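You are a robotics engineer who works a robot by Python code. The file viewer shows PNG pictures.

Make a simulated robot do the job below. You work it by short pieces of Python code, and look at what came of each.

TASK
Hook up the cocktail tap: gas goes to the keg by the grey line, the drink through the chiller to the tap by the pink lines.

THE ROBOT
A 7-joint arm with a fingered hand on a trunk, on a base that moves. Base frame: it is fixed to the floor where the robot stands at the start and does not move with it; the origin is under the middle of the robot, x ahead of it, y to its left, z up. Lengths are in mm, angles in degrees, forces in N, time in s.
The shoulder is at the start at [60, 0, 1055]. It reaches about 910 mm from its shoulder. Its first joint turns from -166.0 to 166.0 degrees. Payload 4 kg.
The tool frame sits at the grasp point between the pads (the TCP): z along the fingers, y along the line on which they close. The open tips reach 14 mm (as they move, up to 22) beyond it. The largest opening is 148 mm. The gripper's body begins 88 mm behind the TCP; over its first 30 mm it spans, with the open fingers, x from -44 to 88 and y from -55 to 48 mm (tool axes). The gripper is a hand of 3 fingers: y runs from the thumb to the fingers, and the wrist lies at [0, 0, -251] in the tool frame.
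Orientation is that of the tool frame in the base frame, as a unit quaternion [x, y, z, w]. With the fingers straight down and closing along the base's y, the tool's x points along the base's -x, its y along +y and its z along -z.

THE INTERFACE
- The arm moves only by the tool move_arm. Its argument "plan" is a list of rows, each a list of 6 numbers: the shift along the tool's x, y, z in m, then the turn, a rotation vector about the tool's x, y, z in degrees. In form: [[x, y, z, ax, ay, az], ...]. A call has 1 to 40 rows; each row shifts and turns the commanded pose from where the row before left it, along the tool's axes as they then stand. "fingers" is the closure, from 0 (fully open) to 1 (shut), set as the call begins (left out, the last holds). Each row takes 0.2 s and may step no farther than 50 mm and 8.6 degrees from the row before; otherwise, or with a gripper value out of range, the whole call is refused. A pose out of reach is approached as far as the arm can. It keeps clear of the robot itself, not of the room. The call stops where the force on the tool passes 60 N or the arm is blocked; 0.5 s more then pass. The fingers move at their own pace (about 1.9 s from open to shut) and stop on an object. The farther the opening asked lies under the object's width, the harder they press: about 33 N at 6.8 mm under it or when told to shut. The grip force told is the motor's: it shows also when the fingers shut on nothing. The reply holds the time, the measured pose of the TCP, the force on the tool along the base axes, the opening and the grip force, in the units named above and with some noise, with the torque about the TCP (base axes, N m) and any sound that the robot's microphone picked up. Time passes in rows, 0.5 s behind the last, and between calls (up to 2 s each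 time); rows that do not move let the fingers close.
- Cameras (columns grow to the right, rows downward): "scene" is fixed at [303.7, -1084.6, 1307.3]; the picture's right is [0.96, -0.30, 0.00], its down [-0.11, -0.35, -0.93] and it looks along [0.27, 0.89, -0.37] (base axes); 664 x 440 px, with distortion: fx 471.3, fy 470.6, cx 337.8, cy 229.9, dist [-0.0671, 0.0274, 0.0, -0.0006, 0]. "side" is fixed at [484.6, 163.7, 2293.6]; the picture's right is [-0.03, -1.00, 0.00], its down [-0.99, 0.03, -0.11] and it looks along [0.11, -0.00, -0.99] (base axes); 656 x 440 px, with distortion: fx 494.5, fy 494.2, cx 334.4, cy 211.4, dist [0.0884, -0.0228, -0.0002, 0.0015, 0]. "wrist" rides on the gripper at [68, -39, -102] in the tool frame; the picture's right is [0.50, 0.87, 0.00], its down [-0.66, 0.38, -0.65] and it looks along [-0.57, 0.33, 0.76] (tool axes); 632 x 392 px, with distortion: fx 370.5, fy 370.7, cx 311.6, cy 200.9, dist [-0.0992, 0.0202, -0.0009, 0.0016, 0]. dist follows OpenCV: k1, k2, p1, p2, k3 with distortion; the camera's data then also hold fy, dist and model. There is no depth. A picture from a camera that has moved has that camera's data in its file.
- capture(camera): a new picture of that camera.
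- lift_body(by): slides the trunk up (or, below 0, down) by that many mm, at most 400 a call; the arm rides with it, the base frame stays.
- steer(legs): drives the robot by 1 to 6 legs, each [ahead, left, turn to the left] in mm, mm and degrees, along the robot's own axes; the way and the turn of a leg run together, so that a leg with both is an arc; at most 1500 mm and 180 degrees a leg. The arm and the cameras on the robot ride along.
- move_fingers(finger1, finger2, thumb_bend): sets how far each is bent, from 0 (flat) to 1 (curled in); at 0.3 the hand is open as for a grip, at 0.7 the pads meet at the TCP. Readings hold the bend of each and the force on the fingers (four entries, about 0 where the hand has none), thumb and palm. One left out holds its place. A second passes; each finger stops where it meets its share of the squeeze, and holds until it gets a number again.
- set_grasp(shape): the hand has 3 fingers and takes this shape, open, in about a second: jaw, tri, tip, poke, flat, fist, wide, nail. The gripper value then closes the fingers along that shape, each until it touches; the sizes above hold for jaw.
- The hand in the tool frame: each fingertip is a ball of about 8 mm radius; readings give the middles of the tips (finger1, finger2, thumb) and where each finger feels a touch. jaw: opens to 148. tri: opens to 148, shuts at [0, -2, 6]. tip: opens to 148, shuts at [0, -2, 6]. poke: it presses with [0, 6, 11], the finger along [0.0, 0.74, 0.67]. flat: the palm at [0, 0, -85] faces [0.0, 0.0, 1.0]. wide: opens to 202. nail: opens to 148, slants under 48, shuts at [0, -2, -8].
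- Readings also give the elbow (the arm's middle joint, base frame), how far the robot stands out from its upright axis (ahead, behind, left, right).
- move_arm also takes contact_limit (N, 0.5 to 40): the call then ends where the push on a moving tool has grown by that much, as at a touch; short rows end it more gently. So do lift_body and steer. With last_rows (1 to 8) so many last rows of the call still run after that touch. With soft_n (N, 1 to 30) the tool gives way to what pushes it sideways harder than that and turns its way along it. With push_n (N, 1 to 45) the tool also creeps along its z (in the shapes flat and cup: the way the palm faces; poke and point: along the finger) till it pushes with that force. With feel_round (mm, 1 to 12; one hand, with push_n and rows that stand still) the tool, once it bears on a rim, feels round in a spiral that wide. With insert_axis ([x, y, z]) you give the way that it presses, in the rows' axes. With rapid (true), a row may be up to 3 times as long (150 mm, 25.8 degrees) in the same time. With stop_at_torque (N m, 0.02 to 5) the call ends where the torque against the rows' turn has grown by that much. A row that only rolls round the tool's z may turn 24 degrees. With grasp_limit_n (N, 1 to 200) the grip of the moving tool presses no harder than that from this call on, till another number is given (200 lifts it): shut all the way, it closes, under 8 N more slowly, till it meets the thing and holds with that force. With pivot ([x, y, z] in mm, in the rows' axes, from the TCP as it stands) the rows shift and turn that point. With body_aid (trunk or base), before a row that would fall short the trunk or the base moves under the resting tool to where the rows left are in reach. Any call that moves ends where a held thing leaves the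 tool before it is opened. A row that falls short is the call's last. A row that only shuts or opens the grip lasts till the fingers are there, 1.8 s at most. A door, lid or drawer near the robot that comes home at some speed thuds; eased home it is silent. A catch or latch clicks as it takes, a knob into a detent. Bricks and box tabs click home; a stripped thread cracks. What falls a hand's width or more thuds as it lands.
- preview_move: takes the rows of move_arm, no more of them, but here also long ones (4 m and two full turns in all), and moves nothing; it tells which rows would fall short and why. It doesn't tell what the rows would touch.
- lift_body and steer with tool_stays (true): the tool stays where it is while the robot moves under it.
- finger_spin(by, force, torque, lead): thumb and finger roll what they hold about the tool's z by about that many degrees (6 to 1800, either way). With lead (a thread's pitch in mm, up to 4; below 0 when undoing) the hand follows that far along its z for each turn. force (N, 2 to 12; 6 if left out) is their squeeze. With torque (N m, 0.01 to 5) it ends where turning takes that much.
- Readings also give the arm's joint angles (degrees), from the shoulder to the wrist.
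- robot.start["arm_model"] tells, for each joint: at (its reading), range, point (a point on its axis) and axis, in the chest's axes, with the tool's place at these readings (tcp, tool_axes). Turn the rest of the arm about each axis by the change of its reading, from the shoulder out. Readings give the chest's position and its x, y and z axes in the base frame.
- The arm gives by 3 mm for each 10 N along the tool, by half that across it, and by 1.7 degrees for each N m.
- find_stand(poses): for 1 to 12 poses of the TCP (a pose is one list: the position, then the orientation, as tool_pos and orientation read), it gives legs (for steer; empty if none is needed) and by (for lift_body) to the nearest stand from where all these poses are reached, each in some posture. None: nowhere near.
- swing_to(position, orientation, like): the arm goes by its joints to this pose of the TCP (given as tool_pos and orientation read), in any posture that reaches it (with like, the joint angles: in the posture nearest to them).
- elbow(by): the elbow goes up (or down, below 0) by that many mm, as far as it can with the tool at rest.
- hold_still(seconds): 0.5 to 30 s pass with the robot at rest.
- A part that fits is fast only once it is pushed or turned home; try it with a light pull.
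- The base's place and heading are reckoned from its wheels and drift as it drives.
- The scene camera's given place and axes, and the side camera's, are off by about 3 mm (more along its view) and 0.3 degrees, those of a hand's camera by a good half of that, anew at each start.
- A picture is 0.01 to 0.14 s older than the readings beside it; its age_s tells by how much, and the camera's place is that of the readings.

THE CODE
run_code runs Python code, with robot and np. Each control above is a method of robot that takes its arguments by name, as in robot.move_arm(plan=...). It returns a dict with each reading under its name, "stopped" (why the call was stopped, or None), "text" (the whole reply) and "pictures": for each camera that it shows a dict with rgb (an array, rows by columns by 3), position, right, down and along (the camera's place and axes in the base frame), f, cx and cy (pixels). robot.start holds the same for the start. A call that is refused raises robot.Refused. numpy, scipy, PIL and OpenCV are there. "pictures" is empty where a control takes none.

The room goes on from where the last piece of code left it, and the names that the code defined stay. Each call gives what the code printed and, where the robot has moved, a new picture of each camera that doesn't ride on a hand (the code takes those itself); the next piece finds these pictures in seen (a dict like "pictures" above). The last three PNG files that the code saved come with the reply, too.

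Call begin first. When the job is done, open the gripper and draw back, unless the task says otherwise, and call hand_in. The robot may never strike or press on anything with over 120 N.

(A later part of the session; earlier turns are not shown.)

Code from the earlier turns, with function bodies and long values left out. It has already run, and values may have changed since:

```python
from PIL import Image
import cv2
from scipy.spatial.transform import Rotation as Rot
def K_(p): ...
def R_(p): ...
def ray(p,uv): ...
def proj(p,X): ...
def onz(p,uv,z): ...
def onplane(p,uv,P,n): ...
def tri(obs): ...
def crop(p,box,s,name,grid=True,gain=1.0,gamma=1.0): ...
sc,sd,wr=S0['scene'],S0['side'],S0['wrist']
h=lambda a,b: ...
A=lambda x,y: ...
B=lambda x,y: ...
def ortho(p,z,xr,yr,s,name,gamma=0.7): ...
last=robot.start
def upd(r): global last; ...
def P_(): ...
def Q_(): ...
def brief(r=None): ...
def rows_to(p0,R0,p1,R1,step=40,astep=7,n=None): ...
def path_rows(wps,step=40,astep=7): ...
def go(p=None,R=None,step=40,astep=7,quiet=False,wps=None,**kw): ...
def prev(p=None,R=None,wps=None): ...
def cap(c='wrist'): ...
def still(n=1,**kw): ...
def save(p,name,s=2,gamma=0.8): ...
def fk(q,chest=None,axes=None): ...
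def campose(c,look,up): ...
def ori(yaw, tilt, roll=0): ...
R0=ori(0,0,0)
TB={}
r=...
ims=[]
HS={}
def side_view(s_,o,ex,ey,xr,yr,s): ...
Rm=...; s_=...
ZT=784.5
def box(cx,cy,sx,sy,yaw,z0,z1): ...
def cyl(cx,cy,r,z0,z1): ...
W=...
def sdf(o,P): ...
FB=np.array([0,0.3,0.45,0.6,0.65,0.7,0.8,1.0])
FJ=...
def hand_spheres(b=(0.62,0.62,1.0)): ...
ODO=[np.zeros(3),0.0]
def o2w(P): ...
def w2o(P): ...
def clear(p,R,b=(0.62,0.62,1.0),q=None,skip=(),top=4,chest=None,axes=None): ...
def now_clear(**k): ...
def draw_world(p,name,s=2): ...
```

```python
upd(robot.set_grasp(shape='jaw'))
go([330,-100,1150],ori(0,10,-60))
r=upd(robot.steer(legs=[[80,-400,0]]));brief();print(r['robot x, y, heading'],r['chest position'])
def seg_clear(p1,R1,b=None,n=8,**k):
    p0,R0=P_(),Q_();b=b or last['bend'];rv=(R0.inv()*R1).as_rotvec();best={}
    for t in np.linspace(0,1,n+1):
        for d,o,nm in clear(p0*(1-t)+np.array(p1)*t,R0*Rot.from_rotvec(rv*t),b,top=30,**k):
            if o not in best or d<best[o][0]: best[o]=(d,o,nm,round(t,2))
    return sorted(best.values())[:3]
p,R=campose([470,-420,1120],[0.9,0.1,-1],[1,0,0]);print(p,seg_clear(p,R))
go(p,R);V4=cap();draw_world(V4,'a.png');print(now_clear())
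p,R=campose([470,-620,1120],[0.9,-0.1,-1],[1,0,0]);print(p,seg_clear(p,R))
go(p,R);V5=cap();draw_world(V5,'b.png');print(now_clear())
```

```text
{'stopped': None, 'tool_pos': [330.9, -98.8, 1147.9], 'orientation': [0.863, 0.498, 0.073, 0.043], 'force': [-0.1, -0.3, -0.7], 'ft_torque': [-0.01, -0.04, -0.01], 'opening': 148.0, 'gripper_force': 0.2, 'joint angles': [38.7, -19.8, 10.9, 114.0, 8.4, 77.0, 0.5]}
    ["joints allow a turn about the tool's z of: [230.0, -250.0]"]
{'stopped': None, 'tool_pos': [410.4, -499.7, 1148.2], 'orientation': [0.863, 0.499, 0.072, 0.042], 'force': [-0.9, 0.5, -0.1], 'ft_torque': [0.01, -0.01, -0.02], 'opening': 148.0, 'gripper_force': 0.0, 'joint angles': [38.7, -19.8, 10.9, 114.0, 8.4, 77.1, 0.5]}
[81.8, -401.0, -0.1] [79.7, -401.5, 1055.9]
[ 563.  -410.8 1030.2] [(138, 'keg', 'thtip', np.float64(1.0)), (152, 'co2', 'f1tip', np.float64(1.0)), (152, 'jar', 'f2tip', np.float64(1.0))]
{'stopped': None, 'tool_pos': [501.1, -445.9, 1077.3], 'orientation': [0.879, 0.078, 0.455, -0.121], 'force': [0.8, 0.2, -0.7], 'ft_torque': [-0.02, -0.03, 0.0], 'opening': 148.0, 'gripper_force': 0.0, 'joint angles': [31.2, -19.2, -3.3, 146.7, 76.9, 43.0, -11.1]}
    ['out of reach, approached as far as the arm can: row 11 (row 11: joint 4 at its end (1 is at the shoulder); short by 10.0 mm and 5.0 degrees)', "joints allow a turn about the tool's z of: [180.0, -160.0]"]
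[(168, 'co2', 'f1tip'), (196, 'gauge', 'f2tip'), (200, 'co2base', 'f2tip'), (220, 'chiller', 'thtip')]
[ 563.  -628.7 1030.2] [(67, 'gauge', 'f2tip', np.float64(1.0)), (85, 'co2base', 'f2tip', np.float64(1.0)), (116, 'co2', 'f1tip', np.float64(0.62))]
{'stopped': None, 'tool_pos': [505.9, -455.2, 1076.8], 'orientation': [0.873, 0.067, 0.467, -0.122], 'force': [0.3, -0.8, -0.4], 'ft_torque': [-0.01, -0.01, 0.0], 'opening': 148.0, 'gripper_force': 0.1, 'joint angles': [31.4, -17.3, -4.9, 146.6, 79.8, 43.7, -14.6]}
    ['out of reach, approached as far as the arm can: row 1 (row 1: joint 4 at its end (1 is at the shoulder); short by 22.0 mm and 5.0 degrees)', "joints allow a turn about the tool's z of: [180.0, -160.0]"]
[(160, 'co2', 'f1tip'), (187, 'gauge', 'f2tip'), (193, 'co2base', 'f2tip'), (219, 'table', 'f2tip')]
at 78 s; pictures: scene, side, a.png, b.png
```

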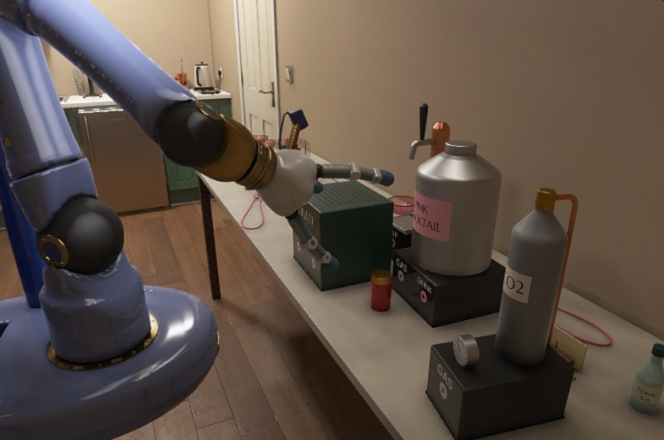

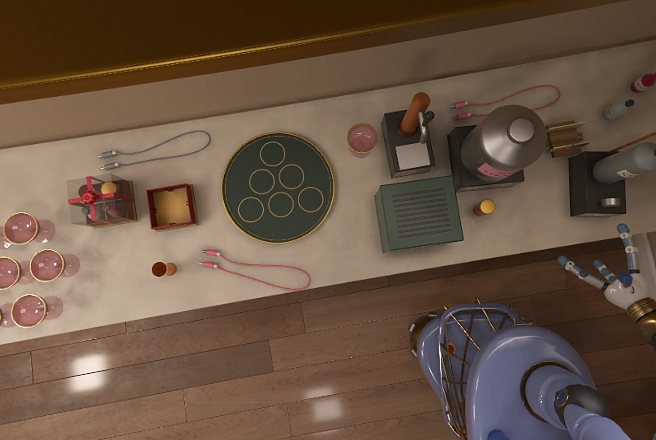

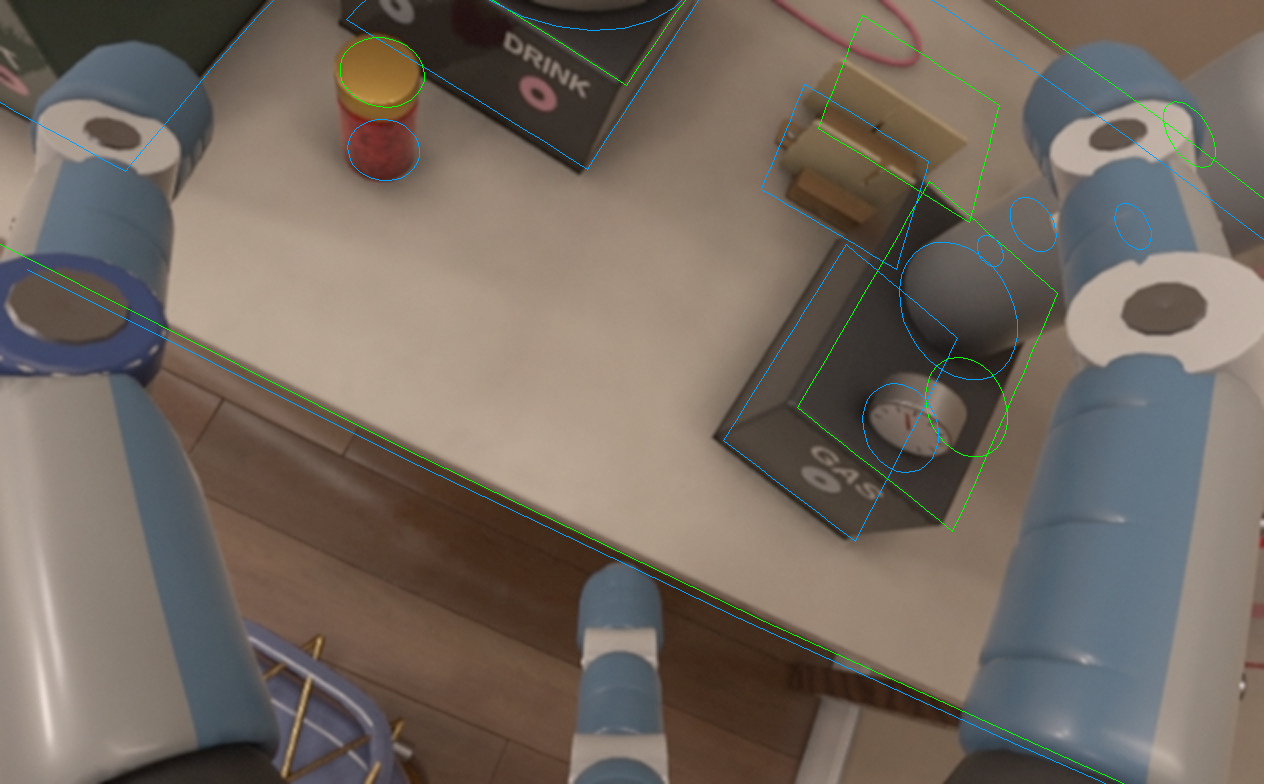

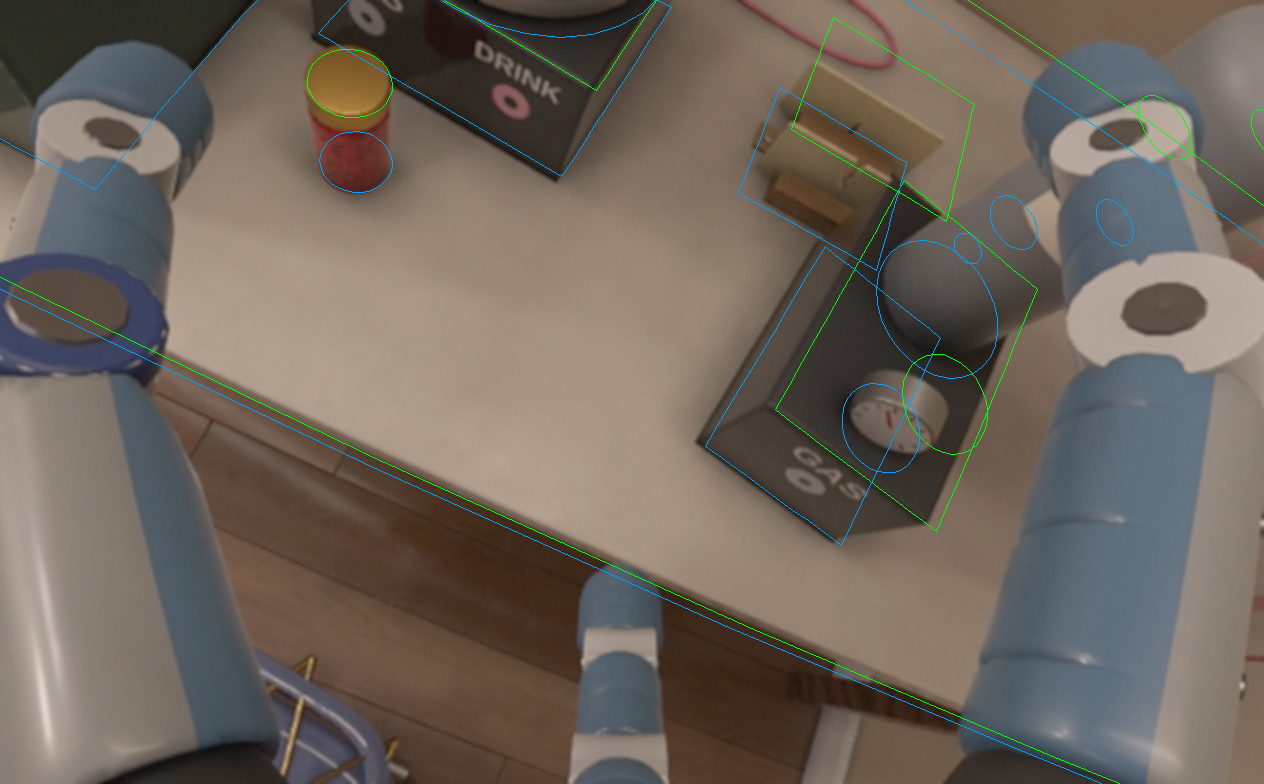

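```python
def shoulder(): return np.array(last['chest position'])+np.array(last['chest axes']).T@np.array([60,0,0.])
def wdist(p,R): return float(np.linalg.norm(np.array(p)-R.apply([0,0,251])-shoulder()))
def path_clear(wps,b=None,skip=(),n=8):
    p0,R0=P_(),Q_();b=b or last['bend'];best={}
    for i,(p1,R1) in enumerate(wps):
        p1=p0 if p1 is None else np.array(p1,float);R1=R0 if R1 is None else R1
        rv=(R0.inv()*R1).as_rotvec()
        for t in np.linspace(0,1,n+1)[1:]:
            for d,o,nm in clear(p0*(1-t)+p1*t,R0*Rot.from_rotvec(rv*t),b,top=30,skip=skip):
                if o not in best or d<best[o][0]: best[o]=(d,o,nm,round(float(i+t),2))
        p0,R0=p1,R1
    return sorted(best.values())[:3]
def sgo(p=None,R=None,wps=None,margin=8,skip=(),b=None,quiet=False,**kw):
    wps=wps or [(p,R)]
    c=path_clear(wps,b,skip)
    if c[0][0]<margin: raise RuntimeError(f'clearance {c}')
    rows=path_rows(wps,45,8)
    if len(rows)>40: rows=path_rows(wps,120,24)
    t=robot.preview_move(plan=rows)['text']
    if 'every row is in reach' not in t: raise RuntimeError('reach: '+t)
    r=go(wps=wps,quiet=True,**kw)
    if not quiet: print('at',P_(),'q',last['joint angles'],'F',last['force'],'path',c[:2],'now',now_clear(skip=skip,top=2))
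    return r
print(onz(V4,h(379,70),857),onz(V5,h(348,82),857))
res=[]
for yaw in (0,20,40,60):
  for tilt in (0,6,12):
    for roll in range(-220,40,10):
        c=clear([649,-277,846],ori(yaw,tilt,roll+yaw),(0.52,)*3,skip=['jar','table']);res.append((c[0],yaw,tilt,roll))
res.sort(reverse=True)
for t in (0,6,12): print([r for r in res if r[2]==t][:4])
```

```text
[ 650.2 -276.8  857. ] [ 650.2 -277.7  857. ]
[((18, 'keg', 'palm'), 60, 0, -100), ((18, 'keg', 'palm'), 60, 0, -220), ((18, 'keg', 'palm'), 40, 0, -100), ((18, 'keg', 'palm'), 40, 0, -220)]
[((27, 'keg', 'palm'), 0, 6, -210), ((26, 'keg', 'th'), 20, 6, -220), ((26, 'keg', 'th'), 0, 6, -220), ((26, 'keg', 'palm'), 20, 6, -210)]
[((32, 'kegbase', 'f2'), 20, 12, -210), ((32, 'kegbase', 'f2'), 0, 12, -210), ((32, 'keg', 'palm'), 40, 12, -210), ((30, 'keg', 'th'), 20, 12, -220)]
at 78 s; pictures: none, as the robot has not moved
```

```python
RJ=ori(20,10,-190)
still(1,fingers=0.5)
sgo(wps=[([520,-400,1100],ori(10,15,-60)),([560,-360,1080],ori(20,12,-130)),([610,-300,1000],RJ)])
JP=np.array([650,-277,843.])
sgo(JP-RJ.apply([0,0,6+60]),RJ)
V=cap();draw_world(V,'a.png');print(last['fingertips'])
```

```text
at [ 611.9 -301.9 1000.1] q [17.6, 20.4, 35.5, 100.4, -13.6, 53.3, -97.3] F [0.0, -0.3, -0.9] path [(72, 'keg', 'f2', 2.62), (89, 'chiller', 'f2tip', 3.0)] now [(72, 'keg', 'f2'), (90, 'chiller', 'f2tip')]
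at [ 636.6 -280.6  908.2] q [10.2, 32.4, 30.5, 100.2, -21.9, 43.3, -90.2] F [-0.7, 0.0, -0.3] path [(42, 'jar', 'f1tip', 1.0), (43, 'keg', 'palm', 1.0)] now [(42, 'jar', 'thtip'), (45, 'keg', 'palm')]
[[39.2, 21.9, 6.2], [-38.9, 22.3, 6.3], [-0.4, -45.3, 6.3]]
at 88 s; pictures: scene, side, a.png
```

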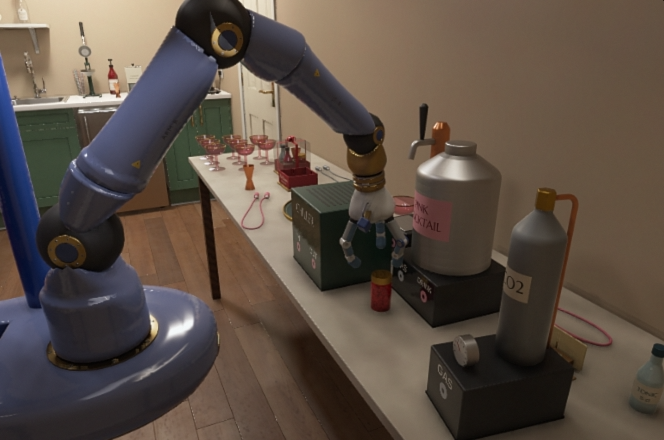

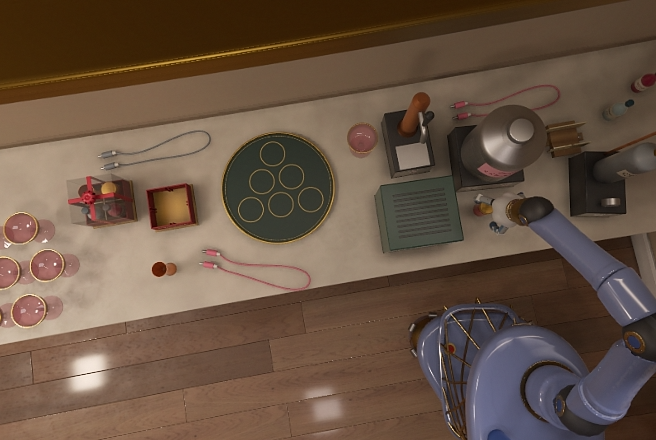

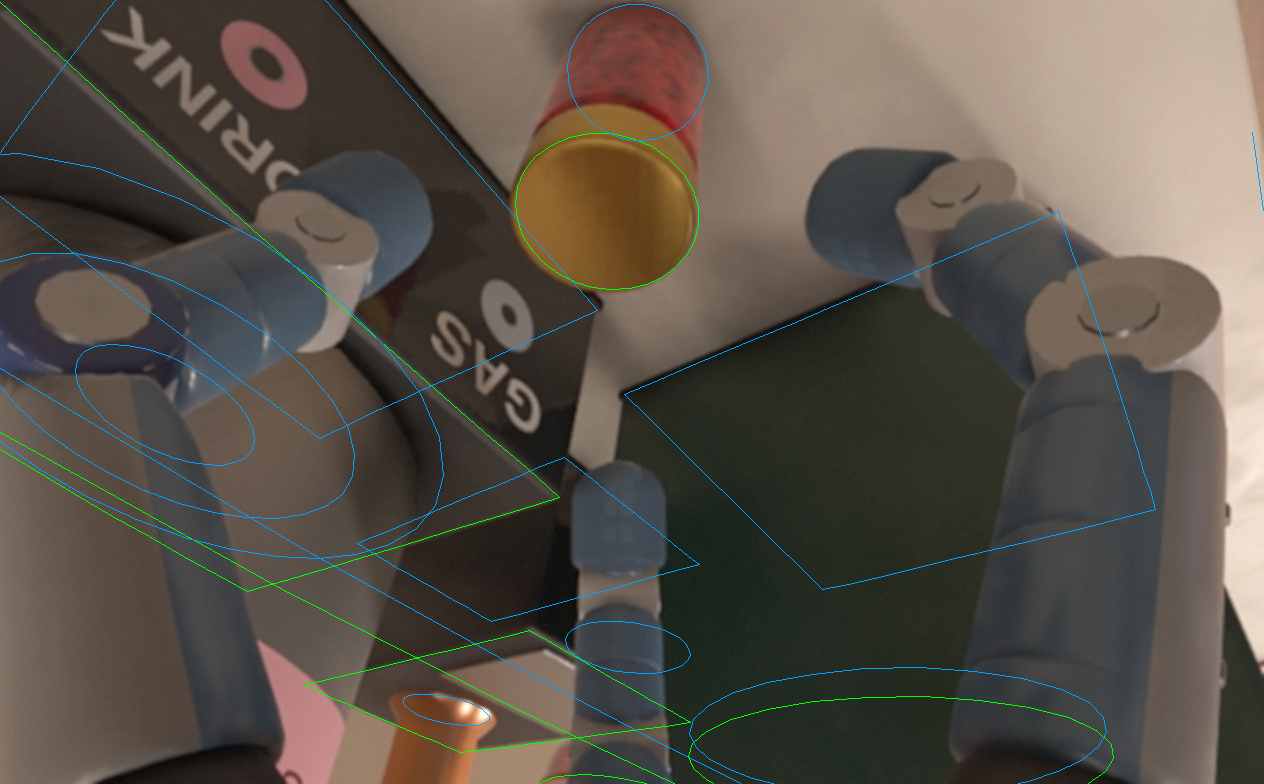

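```python
JP=np.array([650.5,-277.5,829.])
sgo(JP-RJ.apply([0,0,6]),RJ,skip=['jar'],step=15,contact_limit=6)
r=still(6,fingers=1.0,grasp_limit_n=14);brief();print(r['fingertips'],r['finger forces'])
PJ0=P_();RJ0=Q_()
sgo(P_()+[-4,0,30],RJ,skip=['jar'],step=10)
r=upd(robot.hold_still(seconds=1));print(r['text'])
V=cap();save(V,'a.png')
```

```text
at [ 650.1 -277.5  835.3] q [6.2, 41.1, 25.7, 99.4, -27.0, 35.3, -86.5] F [0.0, 1.2, -1.4] path [(29, 'kegbase', 'f2', 1.0), (29, 'table', 'f1tip', 1.0)] now [(29, 'kegbase', 'f2'), (30, 'table', 'f1tip')]
{'stopped': None, 'tool_pos': [650.1, -277.4, 835.4], 'orientation': [-0.26, 0.962, 0.008, 0.086], 'force': [-1.2, -0.1, -0.4], 'ft_torque': [-0.01, 0.0, -0.04], 'opening': 39.3, 'gripper_force': 10.0, 'joint angles': [6.1, 41.1, 25.7, 99.4, -27.0, 35.3, -86.5]}
    ['mean force: [-0.02, -0.03, 0.06]', 'touch: [[21.1, 11.5, 6.9], [-16.2, 8.9, 5.3], [0.6, -22.6, 5.3]]', "joints allow a turn about the tool's z of: [320.0, -110.0]"]
[[25.2, 15.3, 6.0], [-19.7, 11.7, 4.9], [0.3, -27.6, 6.5]] [9.3, 8.3, 0.0, 0.1, 8.5, 0.0]
at [ 646.  -278.1  863.5] q [7.4, 37.7, 27.5, 99.6, -25.1, 38.5, -87.2] F [-0.1, -0.2, -2.0] path [(32, 'keg', 'palm', 0.12), (36, 'kegbase', 'f2', 0.12)] now [(36, 'keg', 'palm'), (45, 'kegbase', 'f2')]
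clock: 97.1
tool_pos: [646.0, -277.8, 863.3]
orientation: [-0.255, 0.963, 0.007, 0.086]
force: [0.4, 0.0, -2.2]
mean force: [0.09, -0.06, -1.11]
ft_torque: [0.02, 0.02, -0.02]
opening: 38.6
gripper_force: 13.9
shape: jaw
bend: [0.59, 0.64, 0.59]
finger forces: [15.5, 7.6, 0.0, 0.0, 15.8, 0.0]
fingertips: [[24.6, 15.0, 6.3], [-16.7, 9.8, 3.8], [0.1, -29.3, 5.8]]
touch: [[21.2, 11.6, 5.7], [-11.5, 7.4, 3.9], [1.2, -24.3, 6.8]]
joint angles: [7.4, 37.7, 27.5, 99.6, -25.1, 38.5, -87.3]
elbow: [373.0, -412.4, 1302.2]
trunk travel left (down, up): [-491.0, 99.0]
robot x, y, heading: [81.8, -400.7, -0.1]
stands out: [603.0, 321.0, 333.0, 305.0]
chest position: [79.9, -399.5, 1054.6]
chest axes: [[1.0, 0.0013, -0.0002], [-0.0013, 1.0, -0.0001], [0.0002, 0.0001, 1.0]]
at 97 s; pictures: scene, side, a.png
```

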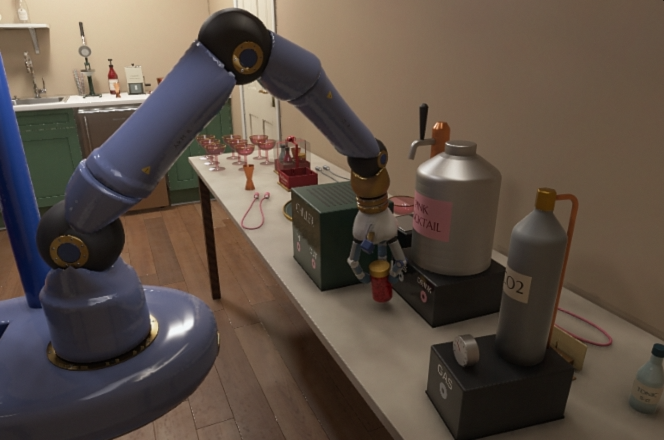

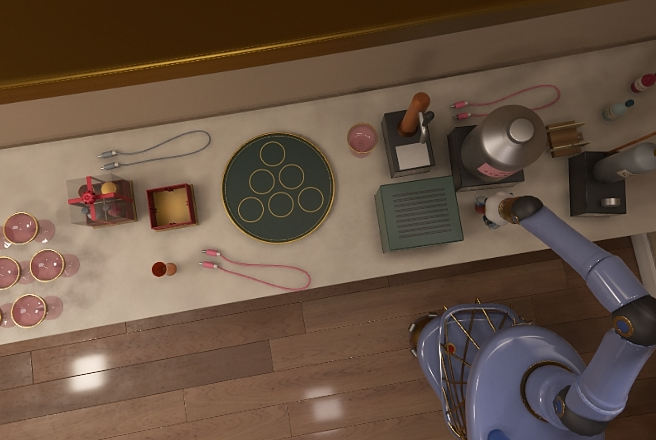

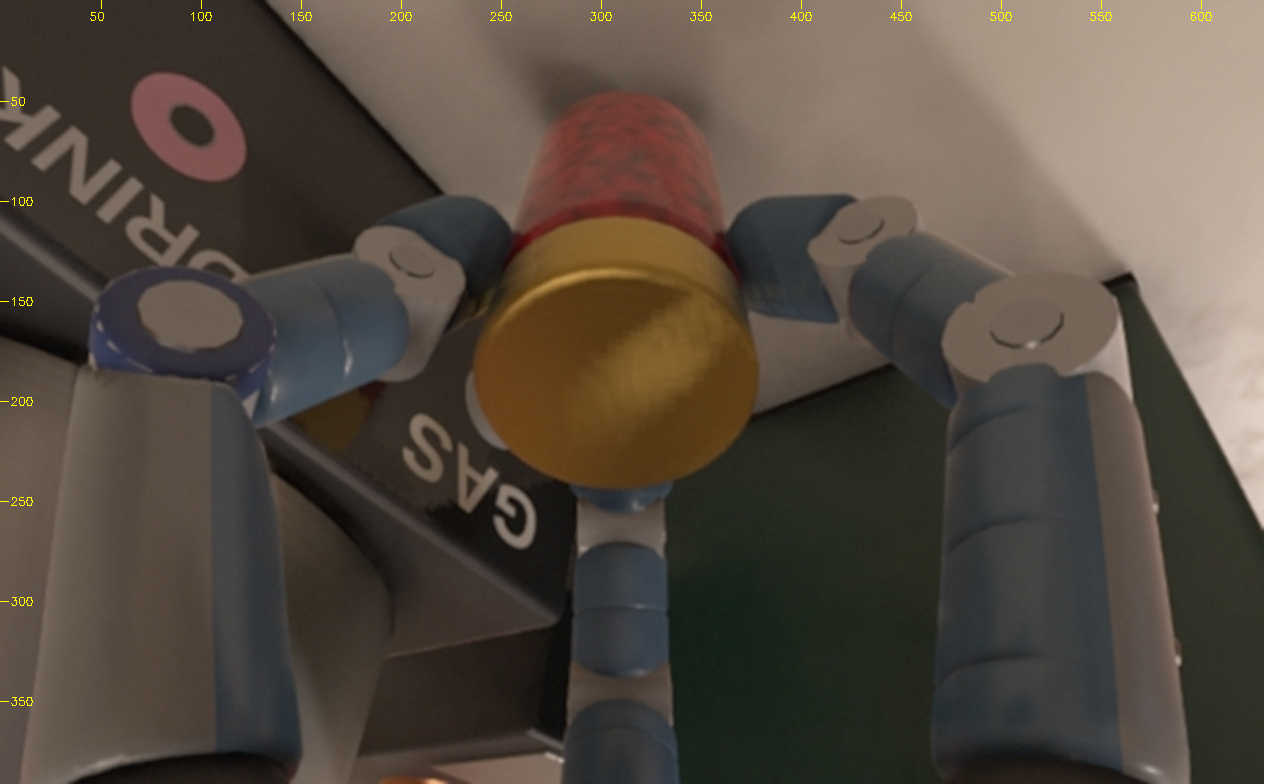

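```python
crop(seen['scene'],(350,240,420,320),10,'a.png',gamma=0.7)
del W['jar']
res=[]
for yaw in (-20,0,20):
  for tilt in (0,10):
    for roll in range(-260,-140,10):
        c=clear([760,-465,836],ori(yaw,tilt,roll+yaw),(0.52,)*3,skip=['table']);res.append((c[0],yaw,tilt,roll))
res.sort(reverse=True);print(res[:6])
print(clear([760,-465,836],RJ,(0.52,)*3))
# jar axis from wrist picture: lid top centre, lies 28 mm up the axis
o,d=ray(V,h(616,383));ot=Q_().inv().apply(o-P_());dt=Q_().inv().apply(d);top=ot+dt*(-22-ot[2])/dt[2];print('lid centre in tool',top)
tp=np.array(last['fingertips']);
from scipy.optimize import least_squares
c=least_squares(lambda x:np.hypot(tp[:,0]-x[0],tp[:,1]-x[1])-x[2],[0,0,25]).x;print(c)
ax=top-np.array([c[0],c[1],5.5]);print(Q_().apply(ax/np.linalg.norm(ax))*100)
```

```text
[((23, 'co2base', 'th'), -20, 10, -170), ((23, 'co2base', 'th'), -20, 10, -180), ((20, 'co2base', 'th'), 20, 0, -170), ((20, 'co2base', 'th'), 20, 0, -180), ((20, 'co2base', 'th'), 0, 10, -170), ((20, 'co2base', 'th'), 0, 0, -170)]
[(3, 'card', 'th'), (14, 'co2', 'cam'), (27, 'co2base', 'th'), (29, 'keg', 'f2')]
lid centre in tool [  7.5  -6.  -22. ]
[ 6.  -3.6 26.3]
[-16.5 -15.7  97.4]
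at 97 s; pictures: a.png
```

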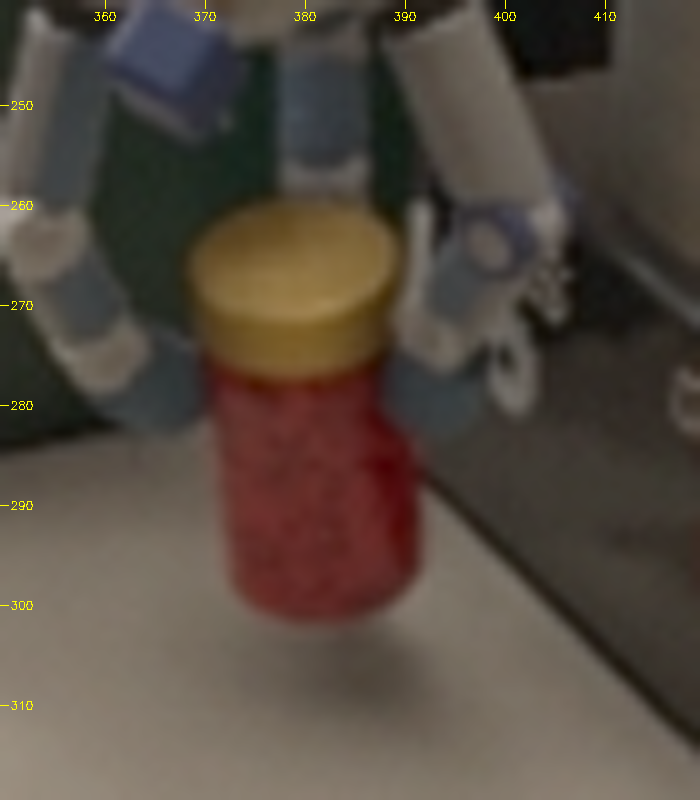

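```python
sgo(wps=[([610,-300,880],ori(20,5,-170)),([620,-420,880],ori(0,0,-172)),([745,-460,870],ori(0,0,-172))],step=25)
s_=cap('scene');crop(s_,(400,200,560,380),5,'a.png',gamma=0.7)
V=cap();draw_world(V,'b.png');print(last['fingertips'])
```

```text
at [ 745.4 -461.3  872.5] q [14.1, 56.3, 17.6, 58.1, -15.9, 67.6, -80.0] F [-0.1, -0.6, -1.1] path [(36, 'card', 'f2tip', 3.0), (39, 'keg', 'palm', 0.12)] now [(35, 'card', 'f2tip'), (40, 'co2', 'th')]
[[25.4, 14.8, 6.1], [-17.4, 10.5, 4.5], [0.1, -29.3, 5.8]]
at 100 s; pictures: scene, side, a.png, b.png
```

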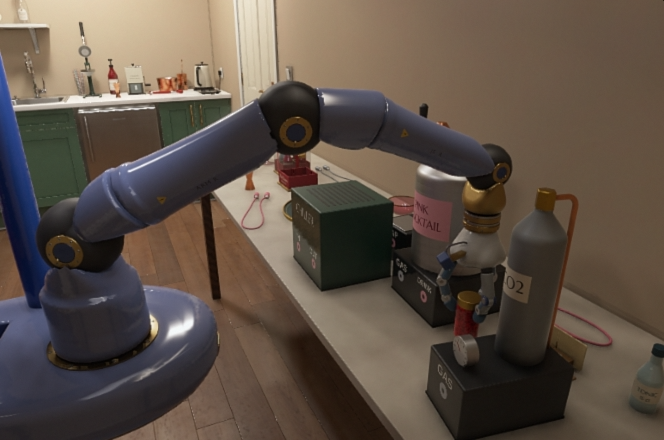

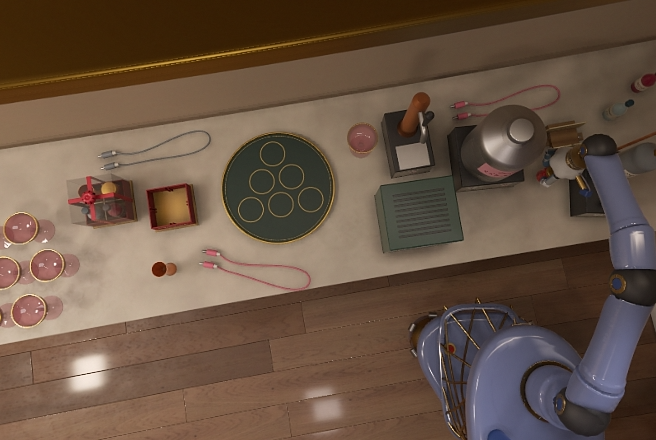

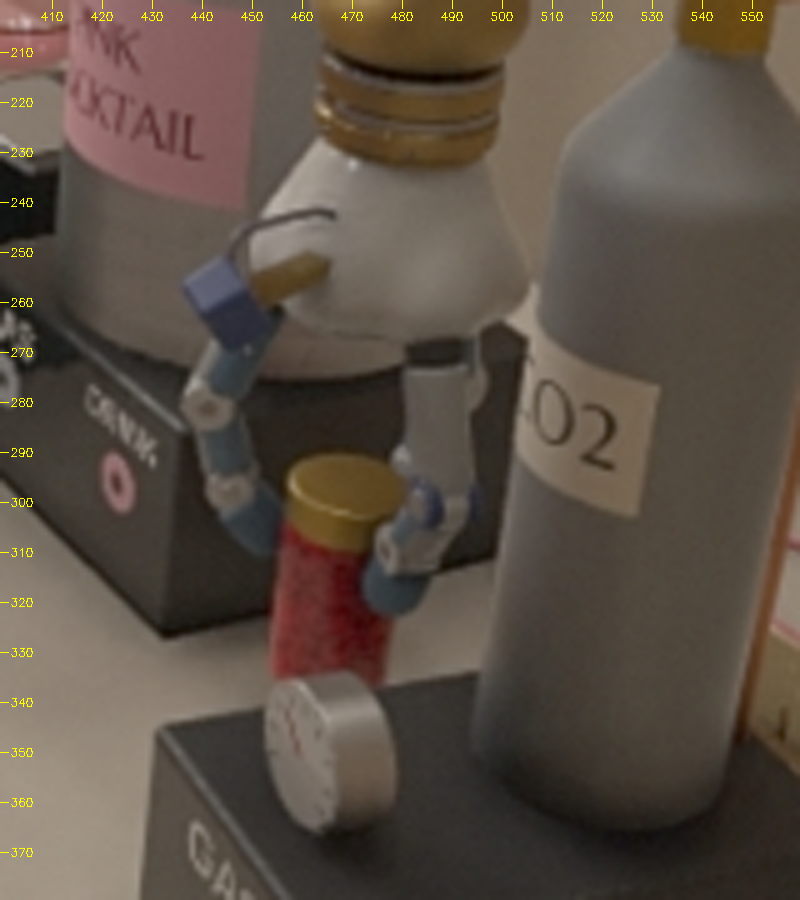

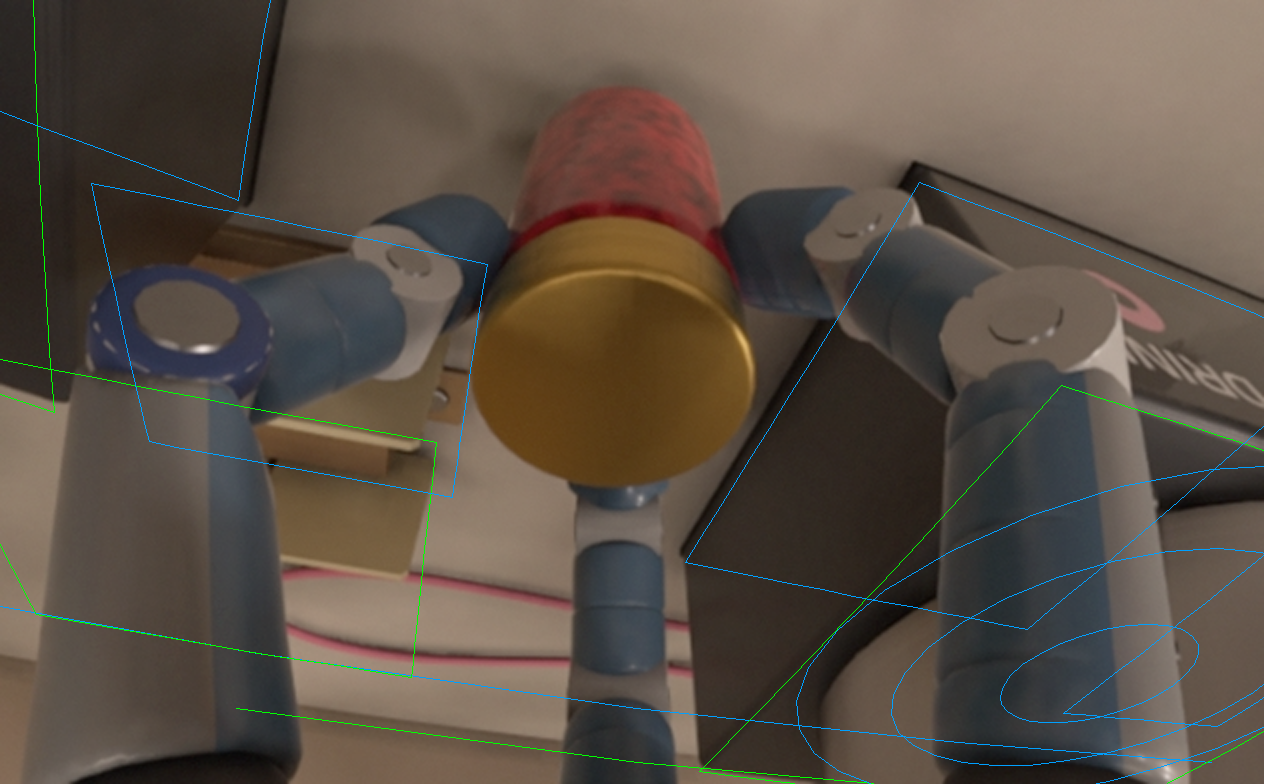

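```python
RP=ori(0,0,-172)
sgo([745,-460,845],RP,step=10)
r=go([745,-460,828],RP,step=1.5,contact_limit=2.0)
PPARK=P_();print(PPARK)
r=still(8,fingers=0.56);brief();print(r['fingertips'])
JPARK=PPARK+RP.apply([6,-3.6,0]);W['jar']=cyl(JPARK[0],JPARK[1],22,ZT,858)
sgo(P_()+[0,0,60],RP,skip=['jar'],step=10)
V=cap();draw_world(V,'b.png')
sgo([600,-420,950],RP)
```

```text
at [ 745.7 -458.8  844.9] q [13.8, 58.0, 17.1, 59.8, -16.2, 64.2, -79.0] F [0.1, 0.2, -1.9] path [(31, 'card', 'f2', 0.75), (31, 'co2base', 'th', 1.0)] now [(32, 'card', 'f2'), (33, 'co2base', 'th')]
{'stopped': "stopped in row 5: the force on the tool changed by as much as was asked; the commanded pose now lies on the row's line, as far along as the tool got", 'tool_pos': [744.2, -458.5, 841.4], 'orientation': [0.072, 0.997, -0.001, 0.001], 'force': [0.1, 0.3, -1.0], 'ft_torque': [-0.01, 0.01, 0.0], 'opening': 38.2, 'gripper_force': 13.7, 'joint angles': [13.9, 58.2, 17.0, 60.1, -16.3, 63.6, -79.0]}
    ['touch: [[21.2, 9.7, 5.9], [-12.9, 6.4, 5.6], [1.7, -24.3, 6.2]]', "joints allow a turn about the tool's z of: [280.0, -110.0]", "stopped in row 5: the force on the tool changed by as much as was asked; the commanded pose now lies on the row's line, as far along as the tool got"]
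[ 744.2 -458.5  841.4]
{'stopped': None, 'tool_pos': [744.3, -458.5, 841.2], 'orientation': [0.072, 0.997, -0.001, 0.001], 'force': [-0.5, 0.4, -0.3], 'ft_torque': [0.03, 0.0, -0.03], 'opening': 64.3, 'gripper_force': 0.1, 'joint angles': [13.9, 58.3, 17.0, 60.1, -16.3, 63.6, -79.0]}
    ['mean force: [-0.11, 0.0, 0.06]', "joints allow a turn about the tool's z of: [280.0, -110.0]"]
[[34.9, 20.3, 5.6], [-34.7, 20.0, 5.9], [0.2, -41.0, 5.7]]
at [ 746.2 -459.2  900.9] q [13.8, 54.5, 17.8, 56.2, -15.2, 71.4, -79.9] F [0.5, 0.2, -0.4] path [(31, 'co2base', 'th', 0.12), (35, 'card', 'f2', 0.12)] now [(37, 'co2', 'th'), (43, 'keg', 'palm')]
at [ 599.1 -421.4  948.1] q [19.7, 24.8, 21.4, 100.3, -10.2, 56.5, -76.5] F [-1.1, -0.4, -0.5] path [(37, 'jar', 'f2tip', 0.12), (43, 'co2', 'th', 0.12)] now [(85, 'keg', 'f2'), (104, 'co2base', 'thtip')]
at 109 s; pictures: scene, side, b.png
```

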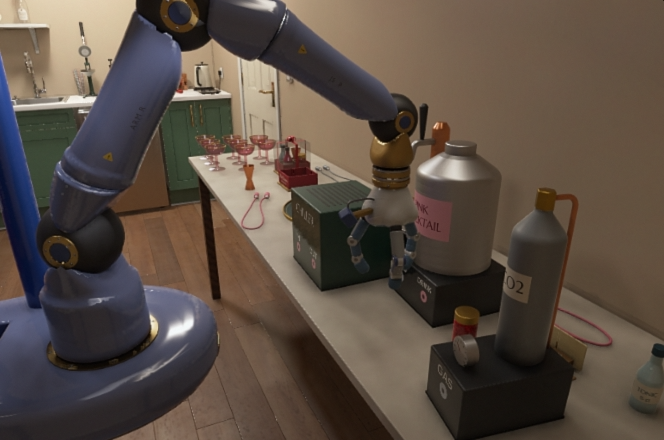

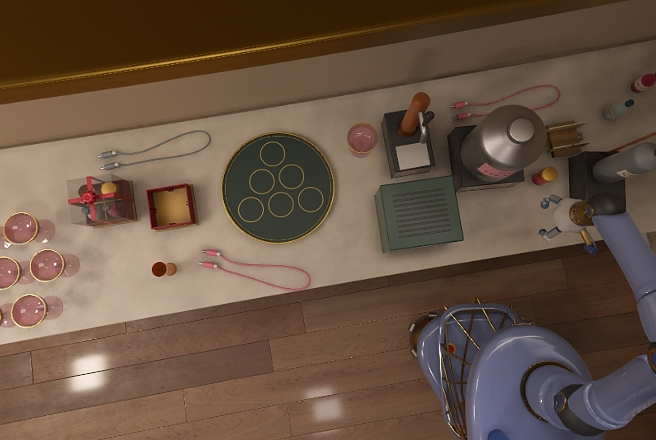

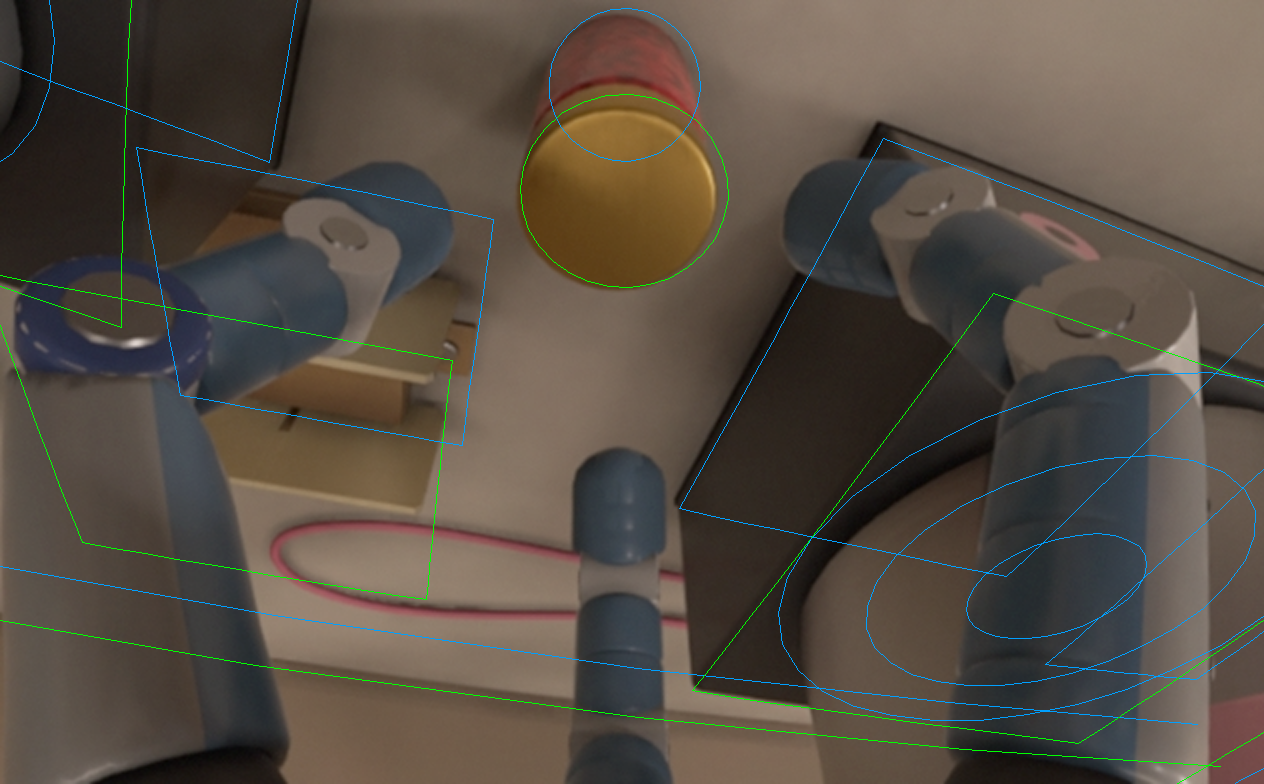

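```python
upd(robot.move_fingers(finger1=0.52,finger2=0.52,thumb_bend=1.0));print(last['fingertips'])
def uv2(a): return np.array([np.cos(np.radians(a)),np.sin(np.radians(a)),0.])
CH=np.array([625,-71,0.]);nL=uv2(96.4);nB=uv2(6.4)
FM=np.array([0,20.5,6.])
for tilt in (30,40,50):
  for off in (0,8):
    Rp=ori(96.4,tilt,-90);c=CH-nL*(98.5+8)+nB*off+[0,0,822]
    print(tilt,off,clear(c-Rp.apply(FM),Rp,last['bend']),wdist(c-Rp.apply(FM),Rp))
Rp=ori(96.4,35,-90);c=CH-nL*(98.5+8)+nB*0+[0,0,822];pc=c-Rp.apply(FM)
sgo(wps=[([580,-330,950],ori(50,15,-130)),(pc-nL*40+[0,0,60],Rp),(pc-nL*15,Rp)])
V=cap();draw_world(V,'b.png')
```

```text
[[34.9, 20.3, 5.6], [-35.6, 19.8, 6.3], [-0.5, 4.9, -11.0]]
30 0 [(0, 'chiller', 'f1tip'), (15, 'kegbase', 'f2'), (18, 'keg', 'wrist'), (27, 'table', 'th')] 518.6123088071449
30 8 [(0, 'chiller', 'f1tip'), (10, 'kegbase', 'f2'), (11, 'keg', 'wrist'), (27, 'table', 'th')] 526.5998503493905
40 0 [(0, 'chiller', 'f1tip'), (9, 'kegbase', 'f2'), (20, 'table', 'th'), (23, 'keg', 'palm')] 520.3245689588506
40 8 [(0, 'chiller', 'f1tip'), (3, 'kegbase', 'f2'), (16, 'keg', 'palm'), (20, 'table', 'th')] 528.2862222355764
50 0 [(0, 'chiller', 'f1tip'), (6, 'kegbase', 'f2'), (13, 'table', 'th'), (20, 'keg', 'palm')] 526.261574389076
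50 8 [(-2, 'kegbase', 'f2'), (0, 'chiller', 'f1tip'), (12, 'keg', 'palm'), (13, 'table', 'th')] 534.1347397615998
Traceback (most recent call last):
  File "code18", line 11, in <module>
    sgo(wps=[([580,-330,950],ori(50,15,-130)),(pc-nL*40+[0,0,60],Rp),(pc-nL*15,Rp)])
    ~~~^^^^^^^^^^^^^^^^^^^^^^^^^^^^^^^^^^^^^^^^^^^^^^^^^^^^^^^^^^^^^^^^^^^^^^^^^^^^^
  File "code12", line 17, in sgo
    if c[0][0]<margin: raise RuntimeError(f'clearance {c}')
                       ^^^^^^^^^^^^^^^^^^^^^^^^^^^^^^^^^^^^
RuntimeError: clearance [(6, 'kegbase', 'f2', 3.0), (15, 'chiller', 'f2tip', 3.0), (15, 'keg', 'palm', 2.0)]
at 110 s; pictures: scene, side
```

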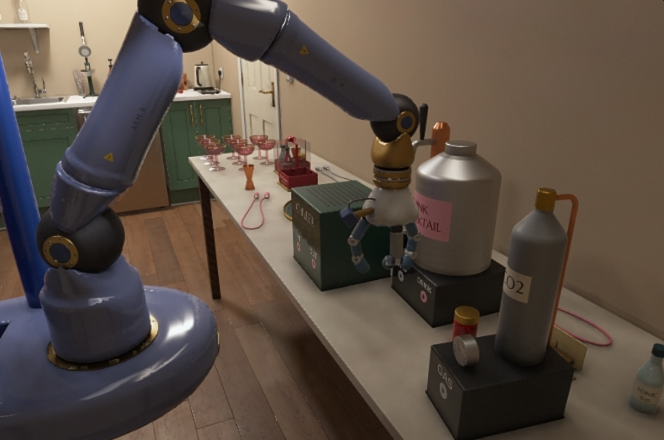

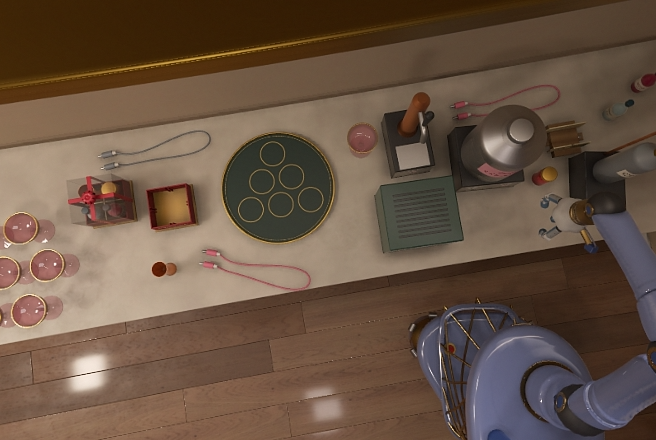

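```python
Rp=Rot.from_rotvec(nL*np.radians(-14))*ori(96.4,32,-90);print(Rp.apply([0,0,1])*100)
c=CH-nL*(98.5+8)+nB*0+[0,0,828];pc=c-Rp.apply(FM)
print(clear(pc-nL*12,Rp,last['bend']))
sgo(wps=[([580,-330,950],ori(50,15,-130)),(pc-nL*25+[-10,0,60],Rp),(pc-nL*12,Rp)])
V=cap();draw_world(V,'b.png');print(last['fingertips'])
```

```text
[ 14.5  54.9 -82.3]
[(12, 'chiller', 'f1tip'), (23, 'kegbase', 'f2'), (27, 'table', 'f1tip'), (40, 'keg', 'palm')]
at [ 640.9 -208.5  821.5] q [23.0, 51.2, 39.9, 102.8, 7.6, 22.8, -105.7] F [0.5, -0.1, -0.1] path [(12, 'chiller', 'f1tip', 3.0), (23, 'kegbase', 'f2', 3.0)] now [(11, 'chiller', 'f2tip'), (24, 'kegbase', 'f2')]
[[36.4, 20.2, 6.4], [-35.6, 19.8, 6.3], [0.5, 28.7, -39.4]]
at 112 s; pictures: scene, side, b.png
```

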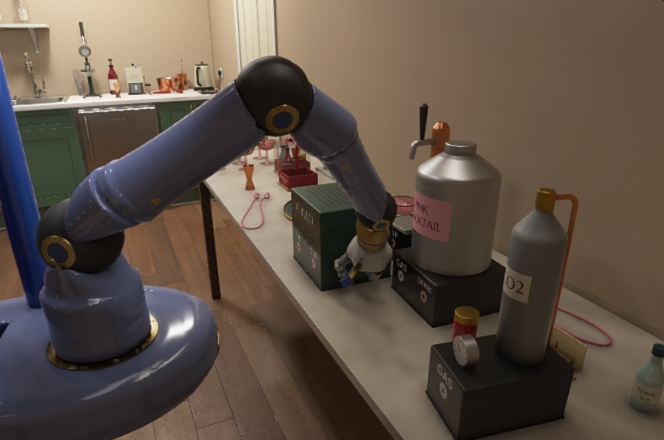

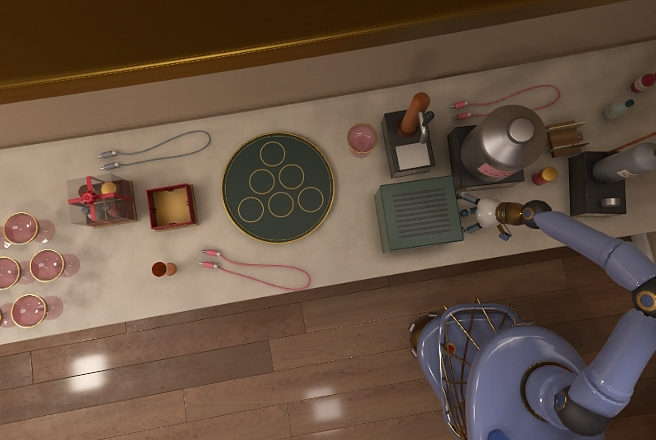

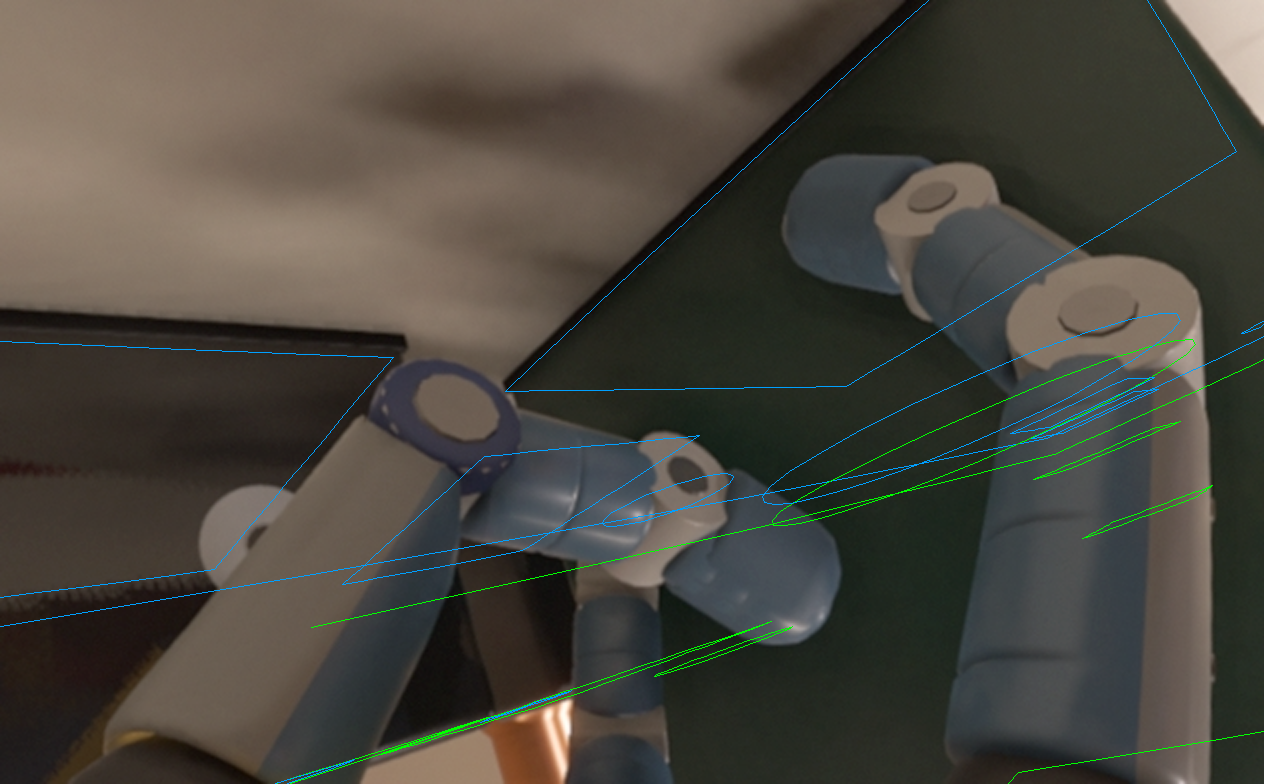

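```python
r=go(P_()+nL*22,None,step=2,contact_limit=4)
p0=P_()
for i in range(8):
    r=upd(robot.move_arm(plan=[list(Q_().inv().apply(nL*2.5)/1000)+[0,0,0]]+[[0]*6]*2,contact_limit=30))
    print(i,round(float((P_()-p0)@nL),1),r['force'],r.get('mean force'),r['fingertips'][:2],r['finger forces'],r['stopped'])
    if np.linalg.norm(r['force'])>32 or r['stopped']: break
```

```text
{'stopped': "stopped in row 9: the force on the tool changed by as much as was asked; the commanded pose now lies on the row's line, as far along as the tool got", 'tool_pos': [640.8, -197.0, 821.7], 'orientation': [-0.087, 0.951, 0.278, 0.102], 'force': [-0.3, -7.4, 0.3], 'ft_torque': [-0.06, 0.09, 0.02], 'opening': 41.8, 'gripper_force': 3.4, 'joint angles': [21.2, 51.0, 39.5, 102.8, 7.6, 22.0, -104.2]}
    ['touch: [[34.3, 27.3, 12.7], [-35.8, 27.9, 12.6], -]', "joints allow a turn about the tool's z of: [320.0, -120.0]", "stopped in row 9: the force on the tool changed by as much as was asked; the commanded pose now lies on the row's line, as far along as the tool got"]
0 2.1 [1.1, -6.5, 0.9] [0.35, -6.25, 1.77] [[36.5, 18.6, 6.4], [-35.4, 18.5, 5.2]] [3.4, 3.6, 0.0, 0.0, 0.0, 0.1] None
1 1.7 [-0.6, -12.8, 0.2] [-0.57, -10.51, 1.72] [[35.2, 19.6, 5.8], [-36.0, 19.3, 5.9]] [6.2, 6.0, 0.0, 0.1, 0.1, 0.0] None
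2 3.5 [-0.2, -13.6, 2.7] [-0.06, -13.91, 2.42] [[36.0, 16.8, 5.6], [-34.3, 17.0, 4.2]] [7.3, 6.6, 0.0, 0.1, 0.0, 0.0] None
3 3.9 [0.9, -17.7, 1.8] [0.28, -17.31, 2.49] [[36.0, 16.8, 5.6], [-34.3, 17.0, 4.2]] [8.9, 8.7, 0.0, 0.1, 0.0, 0.1] None
4 6.6 [-0.8, -18.8, 4.4] [0.16, -19.52, 4.24] [[36.2, 14.8, 5.1], [-35.6, 14.6, 5.2]] [9.6, 9.6, 0.0, 0.0, 0.0, 0.0] None
5 6.9 [-0.6, -22.1, 5.6] [-0.33, -22.54, 4.95] [[35.9, 14.2, 4.1], [-35.6, 13.9, 3.8]] [11.5, 10.8, 0.1, 0.0, 0.1, 0.0] None
6 6.8 [0.4, -24.7, 5.3] [0.27, -24.77, 6.21] [[36.2, 13.3, 3.4], [-35.2, 12.6, 4.2]] [12.6, 11.7, 0.1, 0.1, 0.0, 0.1] None
7 11.1 [-0.9, -23.8, 10.5] [-0.89, -26.29, 9.04] [[36.2, 10.6, 2.4], [-34.9, 9.6, 2.8]] [12.0, 12.0, 0.1, 0.1, 0.0, 0.1] None
at 123 s; pictures: scene, side
```

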